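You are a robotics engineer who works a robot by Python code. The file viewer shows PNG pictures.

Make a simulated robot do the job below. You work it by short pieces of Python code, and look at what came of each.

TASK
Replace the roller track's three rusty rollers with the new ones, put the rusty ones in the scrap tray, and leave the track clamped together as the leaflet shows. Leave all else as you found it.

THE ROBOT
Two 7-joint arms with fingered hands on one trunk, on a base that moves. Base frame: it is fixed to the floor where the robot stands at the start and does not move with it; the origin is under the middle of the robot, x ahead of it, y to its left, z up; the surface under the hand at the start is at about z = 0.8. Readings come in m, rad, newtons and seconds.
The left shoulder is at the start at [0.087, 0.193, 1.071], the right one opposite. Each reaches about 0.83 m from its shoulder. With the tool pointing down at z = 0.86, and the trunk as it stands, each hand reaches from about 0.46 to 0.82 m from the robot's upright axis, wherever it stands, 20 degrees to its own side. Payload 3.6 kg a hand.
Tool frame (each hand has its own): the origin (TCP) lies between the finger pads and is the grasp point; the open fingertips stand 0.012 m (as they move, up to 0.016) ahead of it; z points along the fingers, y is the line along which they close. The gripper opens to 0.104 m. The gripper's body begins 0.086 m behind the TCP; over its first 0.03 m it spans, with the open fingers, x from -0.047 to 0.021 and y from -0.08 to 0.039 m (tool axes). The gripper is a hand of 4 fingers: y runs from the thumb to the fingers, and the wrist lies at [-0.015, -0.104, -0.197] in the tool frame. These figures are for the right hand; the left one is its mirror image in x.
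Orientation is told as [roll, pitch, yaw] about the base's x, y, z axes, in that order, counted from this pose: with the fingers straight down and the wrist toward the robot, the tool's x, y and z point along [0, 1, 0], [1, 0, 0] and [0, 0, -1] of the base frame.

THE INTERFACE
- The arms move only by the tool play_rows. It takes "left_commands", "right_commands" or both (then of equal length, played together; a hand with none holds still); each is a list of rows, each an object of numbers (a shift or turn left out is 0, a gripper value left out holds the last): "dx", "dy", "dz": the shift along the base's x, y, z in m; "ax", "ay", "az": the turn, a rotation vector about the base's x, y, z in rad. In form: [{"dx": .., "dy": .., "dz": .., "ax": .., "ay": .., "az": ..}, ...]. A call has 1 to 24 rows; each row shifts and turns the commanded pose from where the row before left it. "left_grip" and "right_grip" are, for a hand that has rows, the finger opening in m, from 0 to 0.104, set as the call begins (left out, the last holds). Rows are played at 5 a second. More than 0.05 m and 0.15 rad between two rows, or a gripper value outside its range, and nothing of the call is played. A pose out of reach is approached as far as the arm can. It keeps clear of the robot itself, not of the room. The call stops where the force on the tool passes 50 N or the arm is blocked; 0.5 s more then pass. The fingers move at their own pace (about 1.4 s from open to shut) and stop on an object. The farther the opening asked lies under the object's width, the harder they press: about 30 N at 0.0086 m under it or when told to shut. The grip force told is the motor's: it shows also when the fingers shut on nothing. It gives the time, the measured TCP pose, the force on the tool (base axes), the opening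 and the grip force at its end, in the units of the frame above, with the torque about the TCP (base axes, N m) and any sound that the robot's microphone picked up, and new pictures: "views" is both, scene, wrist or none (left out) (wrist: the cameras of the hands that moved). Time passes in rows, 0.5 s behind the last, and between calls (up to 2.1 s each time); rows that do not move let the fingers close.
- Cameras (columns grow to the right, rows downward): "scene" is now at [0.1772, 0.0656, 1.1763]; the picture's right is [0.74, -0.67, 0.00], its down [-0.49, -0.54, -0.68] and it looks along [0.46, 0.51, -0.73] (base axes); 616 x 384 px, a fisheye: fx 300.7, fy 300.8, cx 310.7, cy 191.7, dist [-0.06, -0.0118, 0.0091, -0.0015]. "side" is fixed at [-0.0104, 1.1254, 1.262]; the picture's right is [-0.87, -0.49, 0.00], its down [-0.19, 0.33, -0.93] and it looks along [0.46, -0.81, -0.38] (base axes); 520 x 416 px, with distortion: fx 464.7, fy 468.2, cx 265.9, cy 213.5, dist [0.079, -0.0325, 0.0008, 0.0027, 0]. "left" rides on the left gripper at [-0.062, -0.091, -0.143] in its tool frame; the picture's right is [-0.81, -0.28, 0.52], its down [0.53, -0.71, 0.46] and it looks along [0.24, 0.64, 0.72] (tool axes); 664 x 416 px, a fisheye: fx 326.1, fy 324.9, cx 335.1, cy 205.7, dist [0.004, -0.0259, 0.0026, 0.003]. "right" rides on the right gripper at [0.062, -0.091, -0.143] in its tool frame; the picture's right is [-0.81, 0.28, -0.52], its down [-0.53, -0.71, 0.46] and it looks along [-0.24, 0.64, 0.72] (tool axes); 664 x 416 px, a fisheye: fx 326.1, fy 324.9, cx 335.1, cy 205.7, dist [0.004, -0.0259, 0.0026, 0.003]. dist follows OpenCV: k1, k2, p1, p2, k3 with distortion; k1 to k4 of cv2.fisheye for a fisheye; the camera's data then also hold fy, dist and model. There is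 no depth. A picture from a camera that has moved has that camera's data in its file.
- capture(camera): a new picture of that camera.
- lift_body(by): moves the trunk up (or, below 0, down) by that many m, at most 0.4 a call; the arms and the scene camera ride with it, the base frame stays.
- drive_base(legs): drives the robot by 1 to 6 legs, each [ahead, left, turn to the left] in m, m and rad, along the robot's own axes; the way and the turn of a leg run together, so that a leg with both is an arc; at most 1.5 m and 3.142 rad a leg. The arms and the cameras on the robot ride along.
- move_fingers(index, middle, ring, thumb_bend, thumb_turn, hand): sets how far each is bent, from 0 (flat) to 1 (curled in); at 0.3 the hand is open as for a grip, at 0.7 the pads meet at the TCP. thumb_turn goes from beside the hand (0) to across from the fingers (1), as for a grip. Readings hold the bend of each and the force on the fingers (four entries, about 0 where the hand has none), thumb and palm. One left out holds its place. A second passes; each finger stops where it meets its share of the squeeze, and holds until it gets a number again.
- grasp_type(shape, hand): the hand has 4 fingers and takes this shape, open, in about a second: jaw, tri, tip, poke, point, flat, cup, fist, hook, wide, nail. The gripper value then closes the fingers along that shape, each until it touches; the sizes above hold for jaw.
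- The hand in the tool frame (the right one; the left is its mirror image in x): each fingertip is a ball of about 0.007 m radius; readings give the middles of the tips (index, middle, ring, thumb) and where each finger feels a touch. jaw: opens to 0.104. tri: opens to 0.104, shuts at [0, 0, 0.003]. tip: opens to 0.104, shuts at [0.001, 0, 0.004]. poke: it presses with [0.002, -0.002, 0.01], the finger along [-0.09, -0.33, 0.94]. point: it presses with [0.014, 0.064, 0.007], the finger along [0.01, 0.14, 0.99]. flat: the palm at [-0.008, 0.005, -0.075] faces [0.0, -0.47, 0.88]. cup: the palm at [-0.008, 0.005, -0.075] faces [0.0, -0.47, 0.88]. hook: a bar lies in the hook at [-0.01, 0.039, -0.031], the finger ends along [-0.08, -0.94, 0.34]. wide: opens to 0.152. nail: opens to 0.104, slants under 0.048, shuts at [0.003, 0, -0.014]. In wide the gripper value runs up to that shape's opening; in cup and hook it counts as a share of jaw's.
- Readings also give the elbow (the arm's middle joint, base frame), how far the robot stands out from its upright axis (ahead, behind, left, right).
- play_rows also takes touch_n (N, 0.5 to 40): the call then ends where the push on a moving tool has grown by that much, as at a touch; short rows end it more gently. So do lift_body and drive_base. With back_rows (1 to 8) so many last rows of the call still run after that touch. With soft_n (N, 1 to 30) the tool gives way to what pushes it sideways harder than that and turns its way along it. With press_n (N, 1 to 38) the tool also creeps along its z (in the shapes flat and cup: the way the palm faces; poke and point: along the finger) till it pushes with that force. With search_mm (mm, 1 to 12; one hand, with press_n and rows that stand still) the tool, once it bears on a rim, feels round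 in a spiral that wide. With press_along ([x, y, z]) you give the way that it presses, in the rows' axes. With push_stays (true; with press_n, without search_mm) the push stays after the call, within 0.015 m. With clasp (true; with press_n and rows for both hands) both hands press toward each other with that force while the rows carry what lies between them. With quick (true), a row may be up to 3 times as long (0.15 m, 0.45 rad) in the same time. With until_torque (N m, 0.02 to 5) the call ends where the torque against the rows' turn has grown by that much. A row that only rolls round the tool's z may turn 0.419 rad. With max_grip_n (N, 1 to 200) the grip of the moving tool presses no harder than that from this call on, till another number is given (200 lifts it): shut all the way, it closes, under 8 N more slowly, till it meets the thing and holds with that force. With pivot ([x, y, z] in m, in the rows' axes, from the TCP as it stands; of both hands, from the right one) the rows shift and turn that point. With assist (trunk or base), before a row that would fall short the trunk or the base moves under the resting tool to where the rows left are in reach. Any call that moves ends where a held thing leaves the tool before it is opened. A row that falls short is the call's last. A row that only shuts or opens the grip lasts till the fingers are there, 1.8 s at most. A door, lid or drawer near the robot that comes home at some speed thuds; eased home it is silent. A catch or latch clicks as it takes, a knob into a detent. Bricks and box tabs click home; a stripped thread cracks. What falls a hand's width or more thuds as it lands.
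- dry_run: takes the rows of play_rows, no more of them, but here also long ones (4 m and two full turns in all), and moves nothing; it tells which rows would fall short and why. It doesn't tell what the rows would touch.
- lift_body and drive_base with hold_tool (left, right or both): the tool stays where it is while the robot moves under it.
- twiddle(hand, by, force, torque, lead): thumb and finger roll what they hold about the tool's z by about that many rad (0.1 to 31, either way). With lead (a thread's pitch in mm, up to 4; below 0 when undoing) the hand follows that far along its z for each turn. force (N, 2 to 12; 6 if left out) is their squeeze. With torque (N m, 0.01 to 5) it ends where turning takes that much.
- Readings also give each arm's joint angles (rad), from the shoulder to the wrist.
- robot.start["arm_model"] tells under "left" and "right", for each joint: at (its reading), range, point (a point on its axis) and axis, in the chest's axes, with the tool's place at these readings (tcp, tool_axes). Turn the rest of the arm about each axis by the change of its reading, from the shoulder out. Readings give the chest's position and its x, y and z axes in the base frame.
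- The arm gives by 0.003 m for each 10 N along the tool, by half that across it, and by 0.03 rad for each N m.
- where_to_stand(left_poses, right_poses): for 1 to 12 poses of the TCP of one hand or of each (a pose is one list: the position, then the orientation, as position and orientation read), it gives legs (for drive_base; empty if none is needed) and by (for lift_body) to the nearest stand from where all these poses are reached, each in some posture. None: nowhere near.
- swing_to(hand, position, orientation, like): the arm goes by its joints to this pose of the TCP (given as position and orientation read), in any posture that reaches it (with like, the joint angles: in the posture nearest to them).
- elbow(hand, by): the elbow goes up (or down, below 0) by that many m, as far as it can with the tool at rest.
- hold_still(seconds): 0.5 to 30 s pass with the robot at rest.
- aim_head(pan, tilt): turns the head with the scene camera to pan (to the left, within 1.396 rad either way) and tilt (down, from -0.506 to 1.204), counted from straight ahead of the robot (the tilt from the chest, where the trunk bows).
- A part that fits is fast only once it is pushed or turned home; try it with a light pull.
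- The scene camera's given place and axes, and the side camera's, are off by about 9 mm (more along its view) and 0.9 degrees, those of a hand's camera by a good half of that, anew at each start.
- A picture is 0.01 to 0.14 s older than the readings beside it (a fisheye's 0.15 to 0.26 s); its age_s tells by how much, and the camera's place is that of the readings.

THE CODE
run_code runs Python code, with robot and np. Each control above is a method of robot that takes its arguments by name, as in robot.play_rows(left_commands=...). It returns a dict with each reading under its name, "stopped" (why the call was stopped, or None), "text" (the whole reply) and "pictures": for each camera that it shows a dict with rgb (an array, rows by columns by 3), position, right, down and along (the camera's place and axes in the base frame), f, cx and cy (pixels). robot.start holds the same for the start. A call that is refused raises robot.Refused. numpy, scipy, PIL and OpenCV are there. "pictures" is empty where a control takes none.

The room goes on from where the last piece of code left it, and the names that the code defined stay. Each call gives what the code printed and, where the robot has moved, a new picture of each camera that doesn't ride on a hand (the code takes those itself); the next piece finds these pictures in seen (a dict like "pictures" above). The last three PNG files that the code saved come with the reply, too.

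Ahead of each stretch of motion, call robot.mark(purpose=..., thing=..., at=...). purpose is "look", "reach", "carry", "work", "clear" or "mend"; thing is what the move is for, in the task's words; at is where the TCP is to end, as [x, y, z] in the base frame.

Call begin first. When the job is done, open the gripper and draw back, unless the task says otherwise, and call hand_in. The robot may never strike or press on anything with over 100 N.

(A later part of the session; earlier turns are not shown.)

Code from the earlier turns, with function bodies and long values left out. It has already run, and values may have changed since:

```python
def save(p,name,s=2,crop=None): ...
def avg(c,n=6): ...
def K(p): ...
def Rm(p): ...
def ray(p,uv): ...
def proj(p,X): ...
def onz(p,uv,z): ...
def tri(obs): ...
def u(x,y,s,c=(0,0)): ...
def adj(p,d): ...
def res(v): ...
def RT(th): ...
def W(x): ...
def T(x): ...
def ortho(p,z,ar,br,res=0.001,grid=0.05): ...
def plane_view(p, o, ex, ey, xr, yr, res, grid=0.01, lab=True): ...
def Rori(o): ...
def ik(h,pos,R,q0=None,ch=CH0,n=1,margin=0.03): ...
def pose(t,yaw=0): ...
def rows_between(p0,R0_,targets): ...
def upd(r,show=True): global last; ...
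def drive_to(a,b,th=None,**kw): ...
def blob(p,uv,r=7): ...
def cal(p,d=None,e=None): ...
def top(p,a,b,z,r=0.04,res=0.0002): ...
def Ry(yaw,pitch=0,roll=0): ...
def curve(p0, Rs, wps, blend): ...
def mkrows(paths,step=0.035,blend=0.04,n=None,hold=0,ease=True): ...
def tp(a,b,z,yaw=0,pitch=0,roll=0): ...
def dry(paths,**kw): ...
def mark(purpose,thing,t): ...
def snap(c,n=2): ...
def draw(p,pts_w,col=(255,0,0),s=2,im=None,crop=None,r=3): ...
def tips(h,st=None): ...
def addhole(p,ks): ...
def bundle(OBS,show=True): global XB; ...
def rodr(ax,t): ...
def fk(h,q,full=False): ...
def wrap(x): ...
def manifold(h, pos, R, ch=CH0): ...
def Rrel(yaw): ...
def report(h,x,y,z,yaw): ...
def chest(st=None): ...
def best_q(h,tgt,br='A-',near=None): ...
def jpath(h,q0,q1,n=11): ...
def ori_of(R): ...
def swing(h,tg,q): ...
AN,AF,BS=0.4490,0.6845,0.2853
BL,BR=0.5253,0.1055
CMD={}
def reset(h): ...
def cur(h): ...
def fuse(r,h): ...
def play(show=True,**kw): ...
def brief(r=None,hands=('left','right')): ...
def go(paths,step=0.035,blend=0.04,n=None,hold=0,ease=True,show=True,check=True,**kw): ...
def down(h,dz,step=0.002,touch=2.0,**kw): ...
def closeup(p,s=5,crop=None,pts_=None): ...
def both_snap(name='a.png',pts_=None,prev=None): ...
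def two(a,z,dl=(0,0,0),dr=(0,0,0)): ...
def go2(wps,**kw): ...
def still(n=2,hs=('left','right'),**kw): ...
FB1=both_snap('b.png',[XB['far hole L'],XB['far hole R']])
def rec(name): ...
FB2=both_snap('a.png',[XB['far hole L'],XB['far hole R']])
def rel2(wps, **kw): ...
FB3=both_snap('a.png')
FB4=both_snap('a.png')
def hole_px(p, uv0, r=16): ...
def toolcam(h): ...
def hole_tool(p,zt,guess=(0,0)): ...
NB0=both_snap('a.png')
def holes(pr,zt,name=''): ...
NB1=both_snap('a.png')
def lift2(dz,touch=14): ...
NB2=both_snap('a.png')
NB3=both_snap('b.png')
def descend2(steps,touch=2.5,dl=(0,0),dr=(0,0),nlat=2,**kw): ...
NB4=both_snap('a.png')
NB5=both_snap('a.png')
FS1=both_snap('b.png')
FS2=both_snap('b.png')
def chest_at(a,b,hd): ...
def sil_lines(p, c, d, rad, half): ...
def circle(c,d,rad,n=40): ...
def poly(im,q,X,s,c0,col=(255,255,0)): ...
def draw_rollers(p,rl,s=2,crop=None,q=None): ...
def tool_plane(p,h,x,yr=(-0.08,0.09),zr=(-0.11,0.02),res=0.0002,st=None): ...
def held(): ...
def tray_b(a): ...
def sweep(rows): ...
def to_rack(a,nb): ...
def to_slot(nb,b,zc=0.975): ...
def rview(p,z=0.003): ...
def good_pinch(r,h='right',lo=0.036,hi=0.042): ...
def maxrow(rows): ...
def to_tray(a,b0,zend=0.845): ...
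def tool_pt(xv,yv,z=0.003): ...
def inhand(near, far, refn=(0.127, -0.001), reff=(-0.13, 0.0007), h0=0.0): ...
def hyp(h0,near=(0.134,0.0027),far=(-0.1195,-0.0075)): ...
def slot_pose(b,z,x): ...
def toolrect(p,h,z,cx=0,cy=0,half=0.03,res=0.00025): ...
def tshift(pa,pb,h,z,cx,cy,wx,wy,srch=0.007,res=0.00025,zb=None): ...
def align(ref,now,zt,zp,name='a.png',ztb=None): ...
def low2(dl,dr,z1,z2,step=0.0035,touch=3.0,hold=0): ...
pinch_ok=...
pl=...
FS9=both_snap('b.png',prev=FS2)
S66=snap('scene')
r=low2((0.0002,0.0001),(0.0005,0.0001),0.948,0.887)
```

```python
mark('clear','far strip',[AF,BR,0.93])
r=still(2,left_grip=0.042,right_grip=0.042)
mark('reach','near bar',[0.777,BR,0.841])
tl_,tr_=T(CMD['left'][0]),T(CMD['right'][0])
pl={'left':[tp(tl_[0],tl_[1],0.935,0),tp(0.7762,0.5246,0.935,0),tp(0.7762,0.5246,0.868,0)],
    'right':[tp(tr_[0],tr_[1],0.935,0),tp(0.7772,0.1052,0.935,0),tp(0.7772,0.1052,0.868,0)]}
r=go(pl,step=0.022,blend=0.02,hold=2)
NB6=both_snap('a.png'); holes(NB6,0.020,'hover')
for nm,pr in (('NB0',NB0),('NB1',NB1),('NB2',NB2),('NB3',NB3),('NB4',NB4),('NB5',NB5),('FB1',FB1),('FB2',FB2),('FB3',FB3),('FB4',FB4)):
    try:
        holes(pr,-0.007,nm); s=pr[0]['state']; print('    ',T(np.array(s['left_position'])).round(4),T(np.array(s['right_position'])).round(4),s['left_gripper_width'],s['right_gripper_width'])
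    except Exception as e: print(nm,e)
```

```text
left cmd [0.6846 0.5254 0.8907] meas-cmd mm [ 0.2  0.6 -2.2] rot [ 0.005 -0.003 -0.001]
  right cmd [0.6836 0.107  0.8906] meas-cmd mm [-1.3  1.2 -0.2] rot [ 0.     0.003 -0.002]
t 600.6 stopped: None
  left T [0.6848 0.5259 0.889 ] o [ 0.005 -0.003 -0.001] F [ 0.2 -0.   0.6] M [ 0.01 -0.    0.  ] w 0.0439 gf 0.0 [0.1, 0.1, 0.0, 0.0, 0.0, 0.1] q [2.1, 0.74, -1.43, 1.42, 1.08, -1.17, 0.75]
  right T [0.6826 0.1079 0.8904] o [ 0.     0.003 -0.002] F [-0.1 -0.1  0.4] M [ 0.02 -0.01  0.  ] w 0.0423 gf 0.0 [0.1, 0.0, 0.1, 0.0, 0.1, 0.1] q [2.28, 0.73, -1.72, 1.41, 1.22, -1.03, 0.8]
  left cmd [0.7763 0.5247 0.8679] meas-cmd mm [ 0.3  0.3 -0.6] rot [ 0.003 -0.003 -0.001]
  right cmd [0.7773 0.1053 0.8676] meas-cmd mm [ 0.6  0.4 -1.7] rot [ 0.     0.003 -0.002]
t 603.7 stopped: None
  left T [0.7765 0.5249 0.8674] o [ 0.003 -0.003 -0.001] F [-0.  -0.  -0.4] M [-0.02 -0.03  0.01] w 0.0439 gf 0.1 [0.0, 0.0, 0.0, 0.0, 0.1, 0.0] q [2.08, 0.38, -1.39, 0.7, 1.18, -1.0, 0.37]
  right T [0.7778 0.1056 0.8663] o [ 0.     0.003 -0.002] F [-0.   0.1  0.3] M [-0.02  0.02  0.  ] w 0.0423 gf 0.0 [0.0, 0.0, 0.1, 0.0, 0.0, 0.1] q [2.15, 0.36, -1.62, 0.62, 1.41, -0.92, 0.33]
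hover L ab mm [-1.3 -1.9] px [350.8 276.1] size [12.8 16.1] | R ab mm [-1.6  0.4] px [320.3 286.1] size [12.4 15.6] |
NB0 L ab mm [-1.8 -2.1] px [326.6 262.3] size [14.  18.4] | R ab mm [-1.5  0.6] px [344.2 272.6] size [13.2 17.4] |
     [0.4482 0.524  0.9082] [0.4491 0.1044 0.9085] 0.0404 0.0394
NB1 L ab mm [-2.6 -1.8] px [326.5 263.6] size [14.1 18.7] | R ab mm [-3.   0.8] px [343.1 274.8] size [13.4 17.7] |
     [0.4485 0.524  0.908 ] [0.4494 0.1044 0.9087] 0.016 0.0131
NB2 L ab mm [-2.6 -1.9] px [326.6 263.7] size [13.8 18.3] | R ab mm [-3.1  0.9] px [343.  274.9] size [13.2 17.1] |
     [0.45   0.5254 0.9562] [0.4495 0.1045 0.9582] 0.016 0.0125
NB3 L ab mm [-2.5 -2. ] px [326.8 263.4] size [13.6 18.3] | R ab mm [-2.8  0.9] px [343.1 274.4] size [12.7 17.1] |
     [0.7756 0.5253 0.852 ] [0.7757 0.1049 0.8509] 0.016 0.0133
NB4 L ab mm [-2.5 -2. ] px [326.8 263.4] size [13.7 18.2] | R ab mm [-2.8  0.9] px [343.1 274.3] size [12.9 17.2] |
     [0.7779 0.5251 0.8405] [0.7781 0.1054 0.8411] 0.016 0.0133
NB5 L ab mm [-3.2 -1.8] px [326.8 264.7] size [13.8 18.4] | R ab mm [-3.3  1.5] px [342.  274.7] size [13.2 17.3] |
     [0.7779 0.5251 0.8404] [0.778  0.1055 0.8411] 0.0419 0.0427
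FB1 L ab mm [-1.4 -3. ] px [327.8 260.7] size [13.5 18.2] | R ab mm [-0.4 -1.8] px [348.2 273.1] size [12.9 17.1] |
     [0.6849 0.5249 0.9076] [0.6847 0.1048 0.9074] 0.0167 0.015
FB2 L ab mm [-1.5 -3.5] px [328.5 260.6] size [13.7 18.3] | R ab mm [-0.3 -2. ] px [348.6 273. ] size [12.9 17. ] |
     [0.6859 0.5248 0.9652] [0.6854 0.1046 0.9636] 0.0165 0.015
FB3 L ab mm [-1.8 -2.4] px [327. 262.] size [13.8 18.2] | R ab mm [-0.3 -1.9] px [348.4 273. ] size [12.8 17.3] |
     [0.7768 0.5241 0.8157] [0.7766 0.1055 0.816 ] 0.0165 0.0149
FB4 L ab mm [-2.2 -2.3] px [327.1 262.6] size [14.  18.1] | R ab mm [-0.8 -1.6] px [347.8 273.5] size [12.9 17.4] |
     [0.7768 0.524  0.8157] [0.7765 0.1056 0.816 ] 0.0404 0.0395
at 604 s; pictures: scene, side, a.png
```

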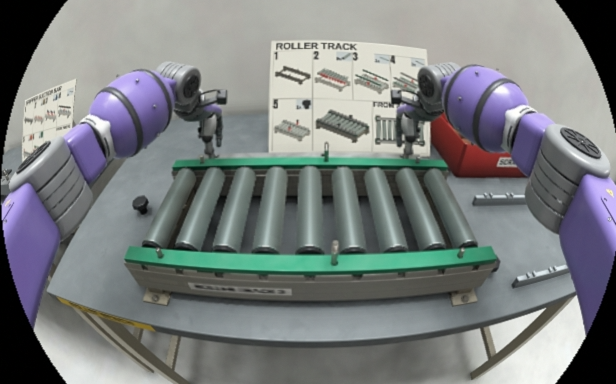

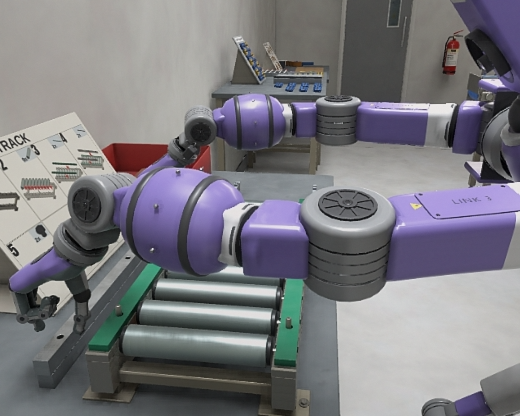

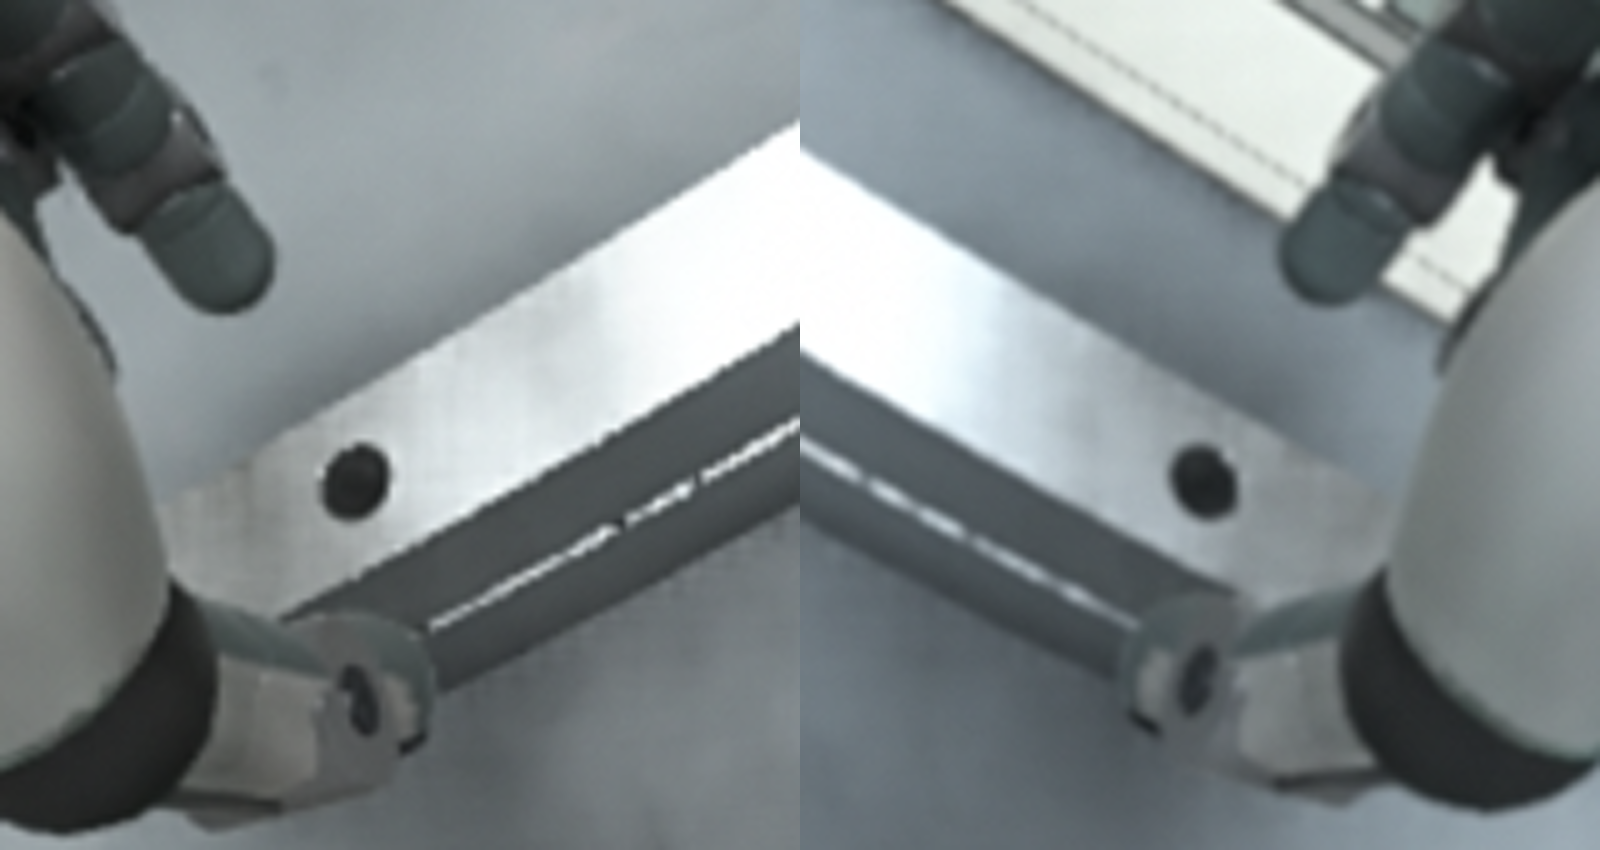

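```python
r=go({'left':[tp(0.7762,0.5247,0.841,0)],'right':[tp(0.776,0.1055,0.8412,0)]},step=0.0045,ease=False,touch_n=2.5)
if not r['stopped']:
    r=still(3,left_grip=0.0,right_grip=0.0,max_grip_n=22)
    NB7=both_snap('a.png',prev=NB1); holes(NB7,-0.007,'closed')
    if pinch_ok(r,0.018,0.026):
        mark('carry','near bar',[AN,BR,0.908])
        r=lift2([0.004,0.008,0.012])
        NB8=both_snap('b.png',prev=NB2); holes(NB8,-0.007,'lifted')
        for k,h in enumerate(('left','right')):
            print(h,(tshift(NB2[k],NB8[k],h,-0.007,0,0,0.0075,0.0075)[0]*1e3).round(2))
```

```text
left cmd [0.776  0.5248 0.8408] meas-cmd mm [-1.1  0.6 -1. ] rot [ 0.005 -0.003 -0.001]
  right cmd [0.776  0.1052 0.841 ] meas-cmd mm [ 0.2 -1.4 -1. ] rot [ 0.     0.003 -0.002]
t 605.3 stopped: None
  left T [0.7751 0.5253 0.84  ] o [ 0.005 -0.003 -0.001] F [-0.2 -0.1  0. ] M [-0.01 -0.03  0.03] w 0.0439 gf 0.1 [0.0, 0.1, 0.1, 0.0, 0.1, 0.0] q [2.04, 0.38, -1.39, 0.69, 1.16, -0.96, 0.38]
  right T [0.7762 0.1041 0.8402] o [ 0.     0.003 -0.002] F [0.7 0.6 1. ] M [-0.   -0.01  0.  ] w 0.0423 gf 0.1 [0.0, 0.1, 0.0, 0.0, 0.0, 0.0] q [2.11, 0.36, -1.61, 0.62, 1.39, -0.88, 0.34]
  left cmd [0.776  0.5248 0.8408] meas-cmd mm [-0.7  0.6 -0.7] rot [-0.007 -0.002  0.004]
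  right cmd [0.776  0.1052 0.841 ] meas-cmd mm [-0.1 -0.9 -0.9] rot [ 0.     0.002 -0.003]
t 607.8 stopped: None
   left_touch : [[-0.0022, 0.0114, 0.004], None, None, [-0.0012, -0.0115, 0.0017]]
   right_touch : [[0.0004, 0.0105, 0.0032], None, None, [-0.0001, -0.0108, 0.0021]]
  left T [0.7753 0.5254 0.8401] o [-0.006 -0.003  0.004] F [0.1 0.6 0.1] M [ 0.01 -0.    0.09] w 0.0171 gf 22.1 [19.2, 0.1, 0.0, 0.0, 19.3, 0.0] q [2.04, 0.38, -1.38, 0.69, 1.17, -0.95, 0.38]
  right T [0.776  0.1043 0.8401] o [ 0.     0.003 -0.004] F [ 0.2 -0.3  0.1] M [-0.02 -0.02 -0.04] w 0.0177 gf 21.7 [19.4, 0.0, 0.0, 0.0, 19.5, 0.0] q [2.11, 0.36, -1.61, 0.62, 1.39, -0.88, 0.34]
closed L ab mm [-1.8 -1.5] px [325.7 262.8] size [13.7 18. ] | R ab mm [-0.6  1.5] px [343.3 270.5] size [12.8 17.5] |
  left cmd [0.776  0.5248 0.8648] meas-cmd mm [ 0.3 -0.7 -1. ] rot [-0.007 -0.     0.004]
  right cmd [0.776  0.1052 0.865 ] meas-cmd mm [ 0.  -0.6 -0.6] rot [ 0.     0.002 -0.001]
t 609.3 stopped: None
   left_touch : [[-0.002, 0.0121, 0.0035], None, None, [-0.0011, -0.0106, 0.0028]]
   right_touch : [[0.0011, 0.0114, 0.0038], None, None, [-0.0001, -0.0101, 0.0034]]
  left T [0.7763 0.5241 0.8638] o [-0.006 -0.001  0.004] F [-0.1  1.9 -1.9] M [ 0.02 -0.02  0.05] w 0.0166 gf 21.8 [19.3, 0.1, 0.1, 0.0, 19.2, 0.0] q [2.07, 0.38, -1.37, 0.7, 1.17, -1.0, 0.37]
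  right T [0.7761 0.1046 0.8644] o [ 0.     0.003 -0.002] F [-0.2 -1.7 -1.8] M [ 0.02  0.   -0.05] w 0.0177 gf 21.9 [19.3, 0.0, 0.1, 0.1, 19.4, 0.0] q [2.15, 0.36, -1.6, 0.64, 1.39, -0.92, 0.34]
lifted L ab mm [-1.7 -1.6] px [325.8 262.5] size [13.5 18.1] | R ab mm [-0.5  1.4] px [343.4 270.5] size [12.7 17.5] |
left [0.75 0.25]
right [2.75 0.5 ]
at 609 s; pictures: scene, side, a.png, b.png
```

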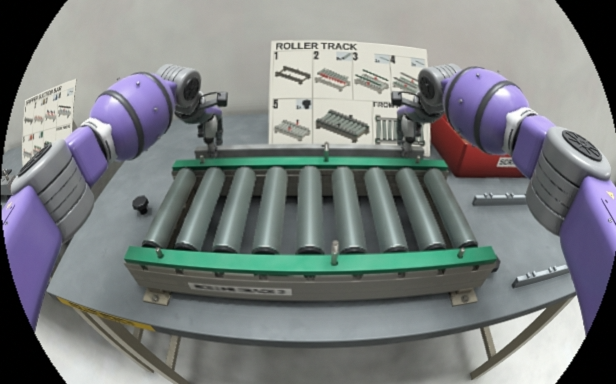

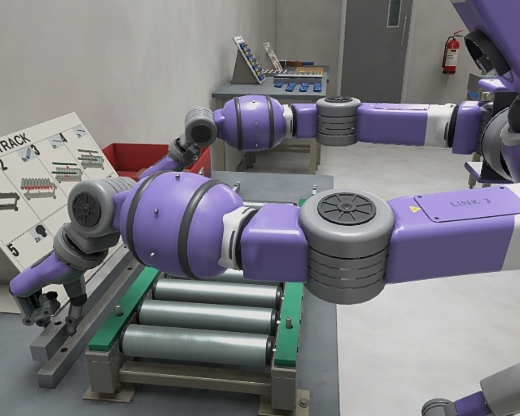

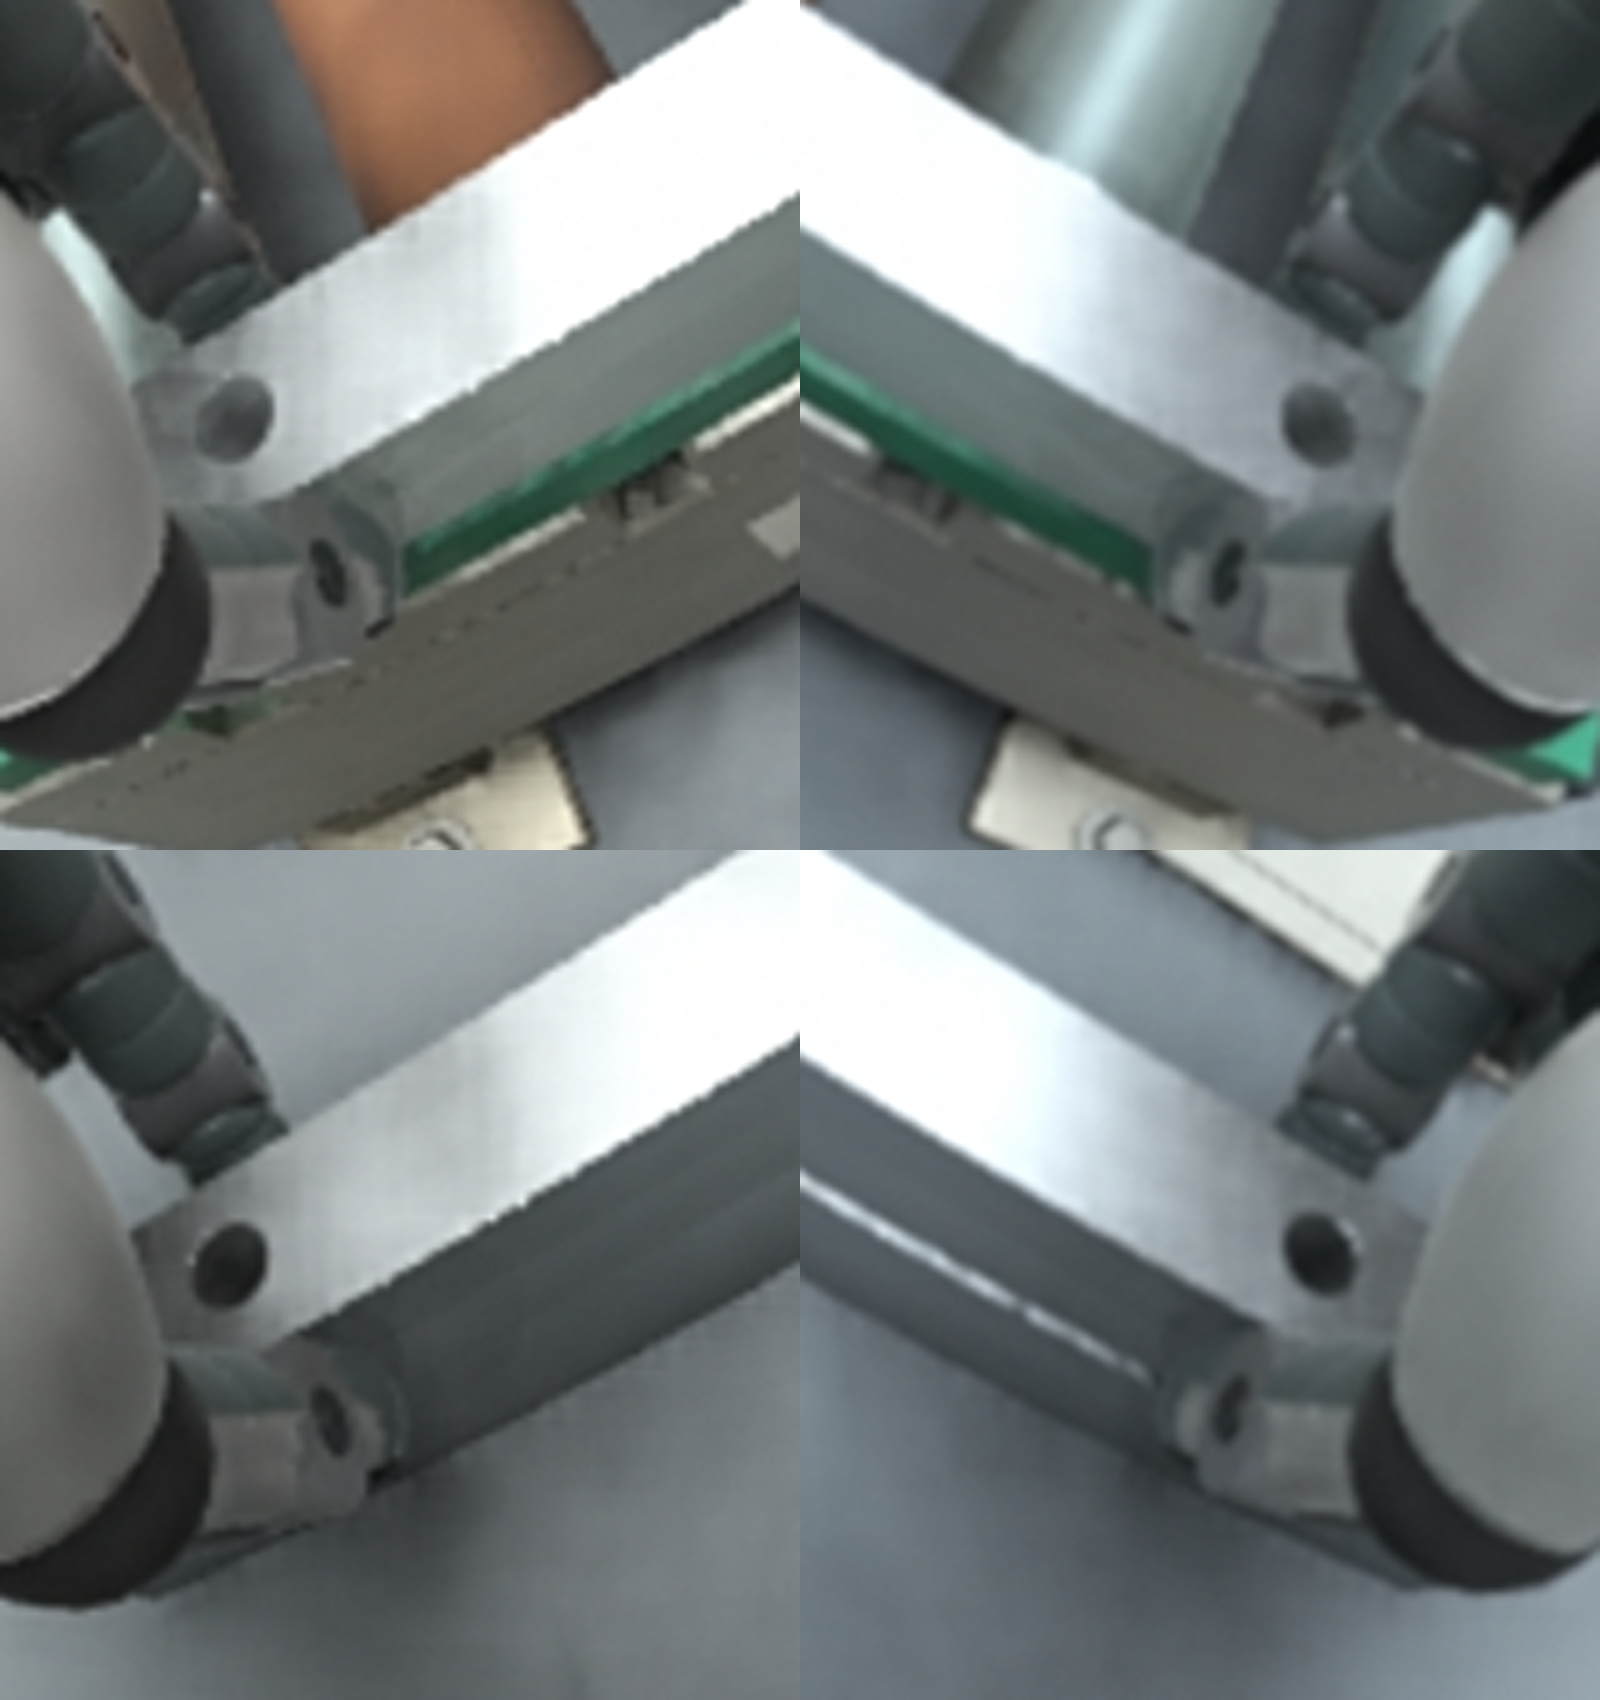

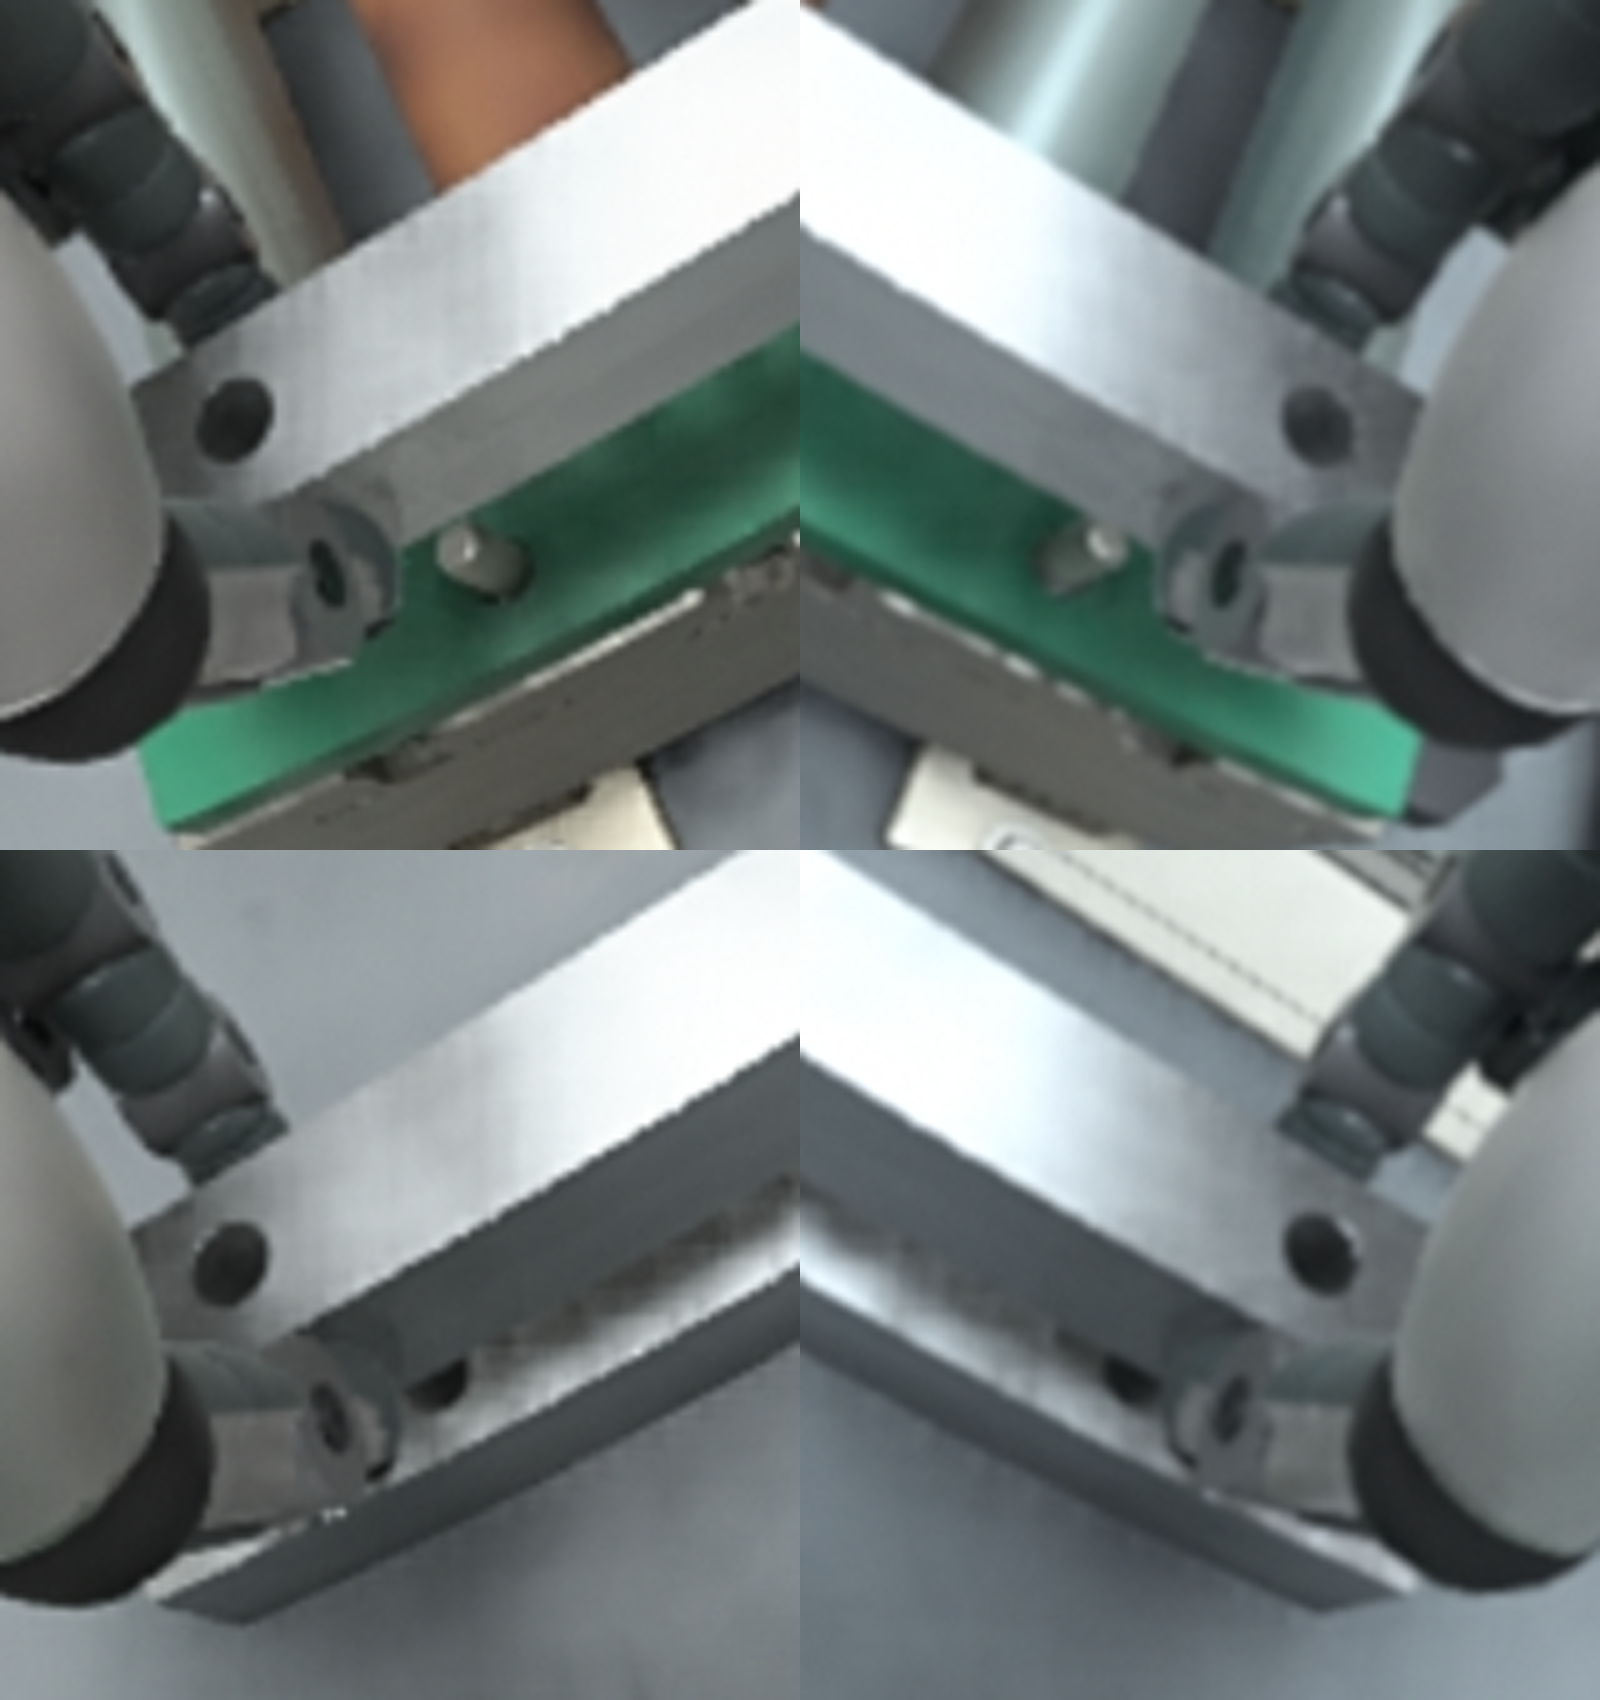

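```python
pl={'left':[tp(0.776,0.5248,0.975,0),tp(0.4478,0.5241,0.975,0),tp(0.4478,0.5241,0.957,0)],
    'right':[tp(0.776,0.1052,0.975,0),tp(0.4459,0.1045,0.975,0),tp(0.4459,0.1045,0.957,0)]}
r=go(pl,step=0.026,blend=0.025,hold=2)
NB9=both_snap('b.png',prev=NB2)
def align2(ref,now,zt,zp,name='a.png',ztb=None,zpb=None):
    out=[];ims=[]
    for k,h in enumerate(('left','right')):
        sg=1 if h=='right' else -1
        dh,qh,A,B=tshift(ref[k],now[k],h,zt,0,0,0.0075,0.0075,zb=ztb)
        dp,qp,C,D_=tshift(ref[k],now[k],h,zp,0,0,0.008,0.0065,srch=0.005,zb=zpb)
        print(h,'hole shift',(dh*1e3).round(2),round(qh,2),'pin shift',(dp*1e3).round(2),round(qp,2),'=> move (a,b) mm',((dp-dh)*1e3).round(2))
        out.append(dp-dh); ims.append(np.hstack([A,B,C,D_]))
    save(np.vstack(ims),name,1.5)
    return out
o=align2(NB2,NB9,-0.007,0.058)
S67=snap('scene'); save(S67,'c.png',5,(230,180,430,300))
```

```text
left cmd [0.4478 0.5241 0.957 ] meas-cmd mm [ 0.2  0.1 -0.4] rot [-0.004 -0.002 -0.001]
  right cmd [0.4459 0.1045 0.957 ] meas-cmd mm [ 0.6 -0.1 -0.1] rot [ 0.002  0.003 -0.002]
t 614.3 stopped: None
   left_touch : [[0.0001, 0.0112, 0.0044], None, None, [-0.0007, -0.0112, 0.002]]
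   right_touch : [[0.0011, 0.0112, 0.0036], None, None, [0.0013, -0.0108, 0.0034]]
  left T [0.448  0.5242 0.9566] o [-0.004 -0.002 -0.001] F [ 0.1  0.8 -1.9] M [0.02 0.01 0.01] w 0.0163 gf 21.8 [19.6, 0.1, 0.1, 0.0, 20.1, 0.0] q [2.18, 1.22, -1.28, 2.42, 1.21, -1.52, 1.18]
  right T [0.4465 0.1044 0.9569] o [ 0.002  0.003 -0.002] F [-0.3 -0.7 -2. ] M [-0.04 -0.01  0.01] w 0.0173 gf 22.1 [19.3, 0.0, 0.1, 0.0, 19.2, 0.1] q [2.51, 1.26, -1.64, 2.41, 1.25, -1.4, 1.18]
left hole shift [0.75 1.  ] 0.98 pin shift [-1.  -0.5] 0.94 => move (a,b) mm [-1.75 -1.5 ]
right hole shift [2.5  1.25] 0.97 pin shift [2.5  2.25] 0.89 => move (a,b) mm [0. 1.]
at 614 s; pictures: scene, side, b.png, a.png, c.png
```

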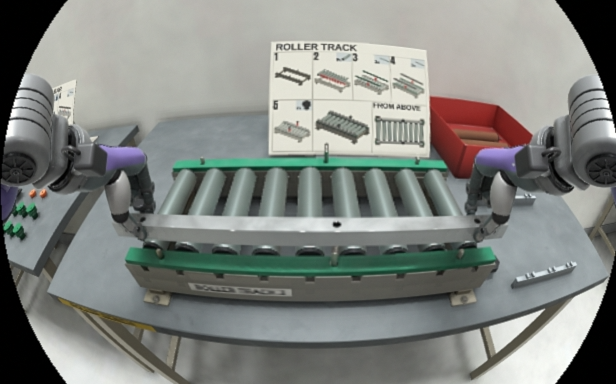

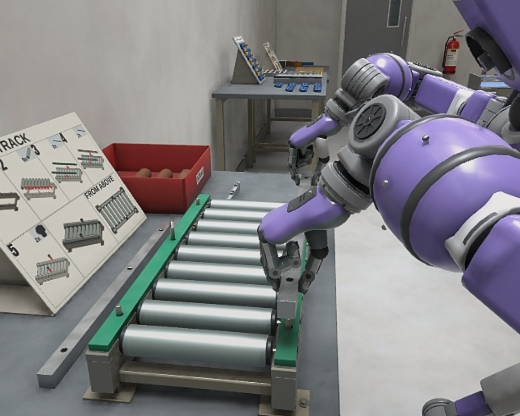

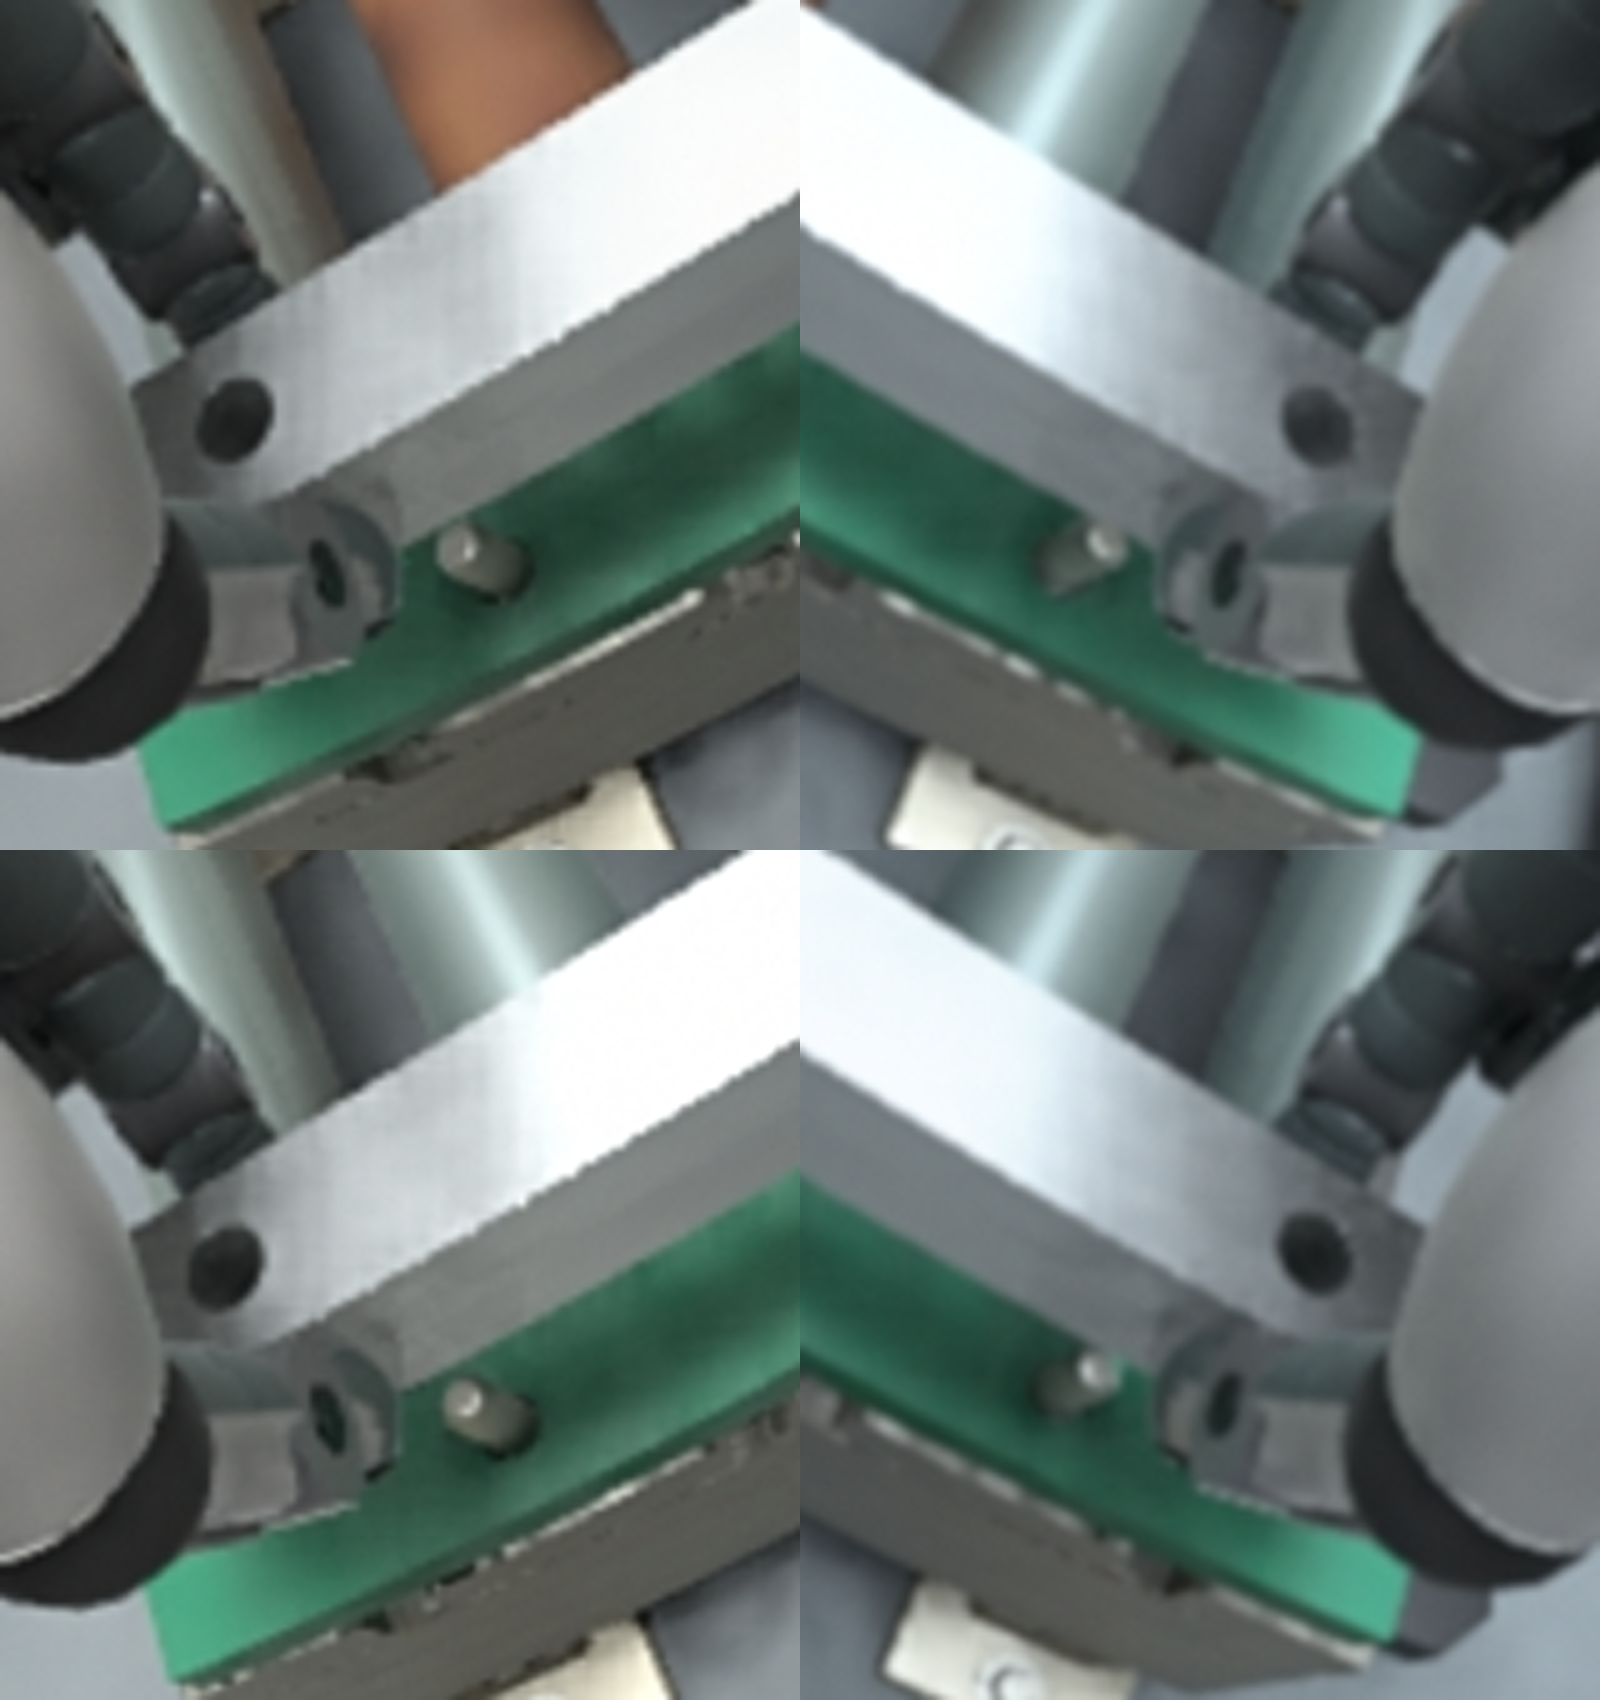

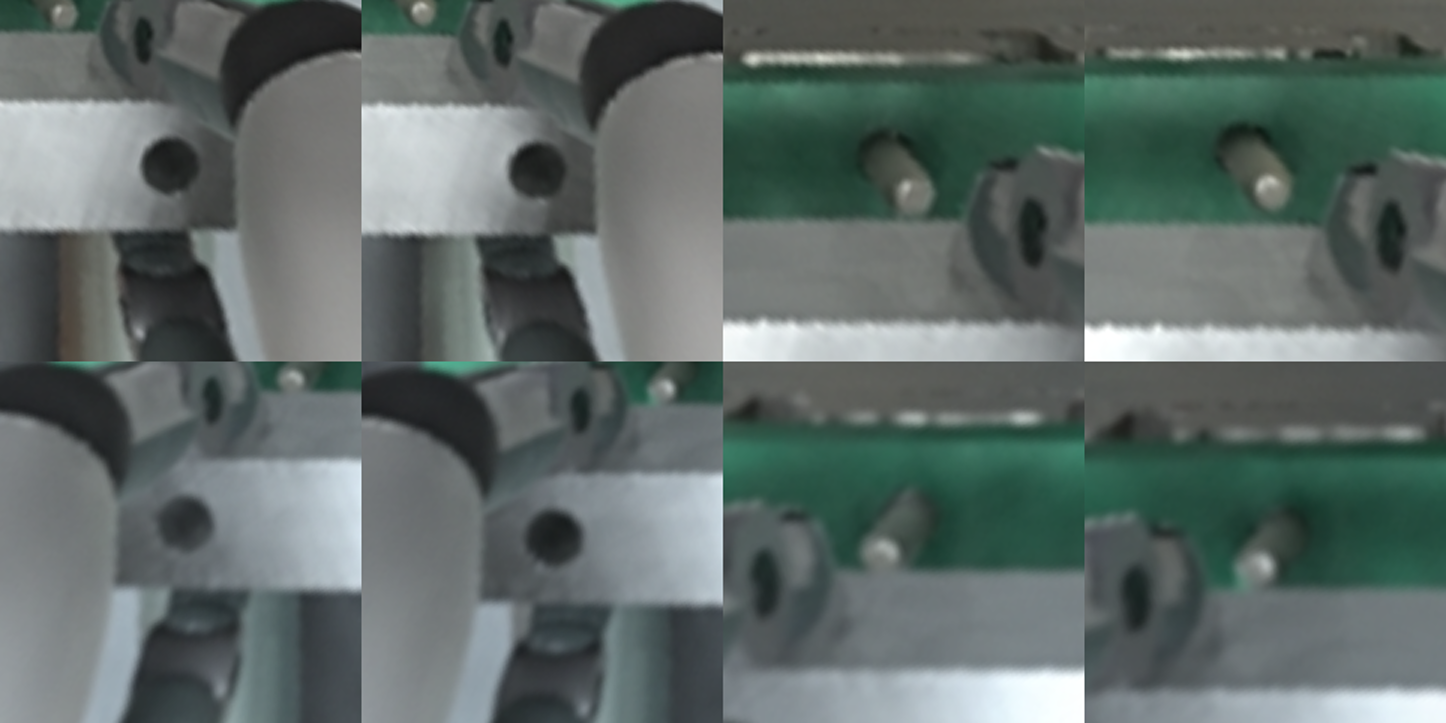

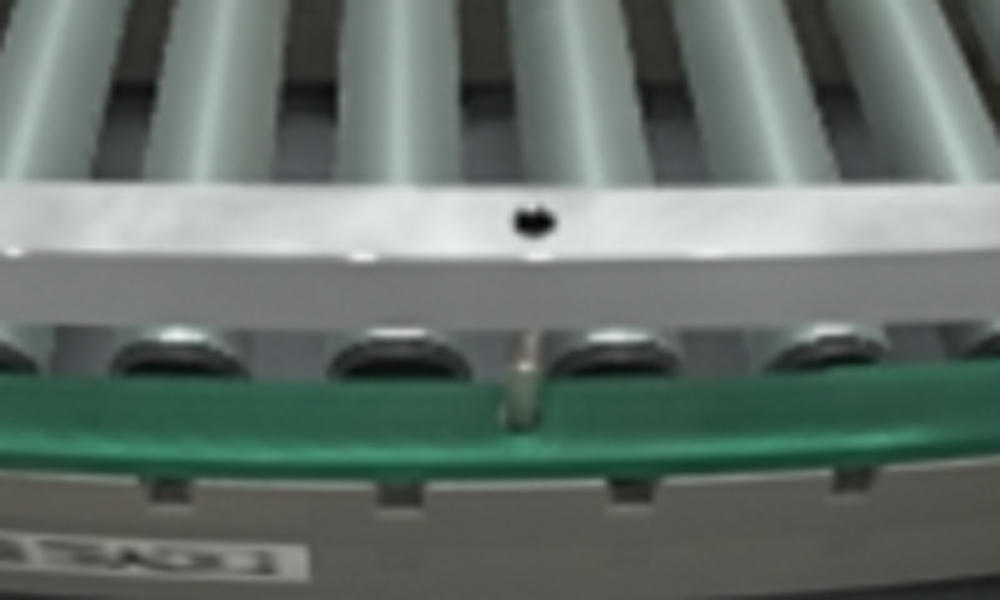

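```python
r=low2((-0.0003,-0.0007),(0.0003,-0.0007),0.952,0.904,touch=3.5)
NB10=both_snap('a.png',prev=NB1)
S68=snap('scene'); save(S68,'c.png',5,(230,180,430,300))
```

```text
left cmd [0.4475 0.5234 0.9337] meas-cmd mm [ 0.5  1.1 -0. ] rot [-0.004 -0.002 -0.001]
  right cmd [0.4462 0.1038 0.9323] meas-cmd mm [ 0.3 -0.3  0. ] rot [ 0.002  0.003 -0.002]
t 616.6 stopped: stopped in row 9 (right hand): the force on the tool changed by as much as was asked; the commanded pose now lies on the row's line, as far along as the tool got
   left_touch : [[0.0007, 0.0124, 0.004], None, None, [-0.0003, -0.0099, 0.0021]]
   right_touch : [[0.0006, 0.0127, 0.0037], None, None, [0.001, -0.0095, 0.0026]]
  left T [0.448  0.5245 0.9337] o [-0.004 -0.002 -0.001] F [ 0.4 -0.2 -2.2] M [-0.01 -0.04 -0.04] w 0.0163 gf 21.3 [20.6, 0.0, 0.0, 0.0, 20.1, 0.0] q [2.12, 1.23, -1.31, 2.44, 1.13, -1.48, 1.2]
  right T [0.4465 0.1035 0.9323] o [ 0.002  0.003 -0.002] F [ 1.5 -0.9 -1.5] M [-0.01 -0.01  0.  ] w 0.0169 gf 21.6 [20.8, 0.1, 0.1, 0.0, 19.1, 0.1] q [2.44, 1.27, -1.66, 2.43, 1.16, -1.37, 1.2]
at 617 s; pictures: scene, side, a.png, c.png
```

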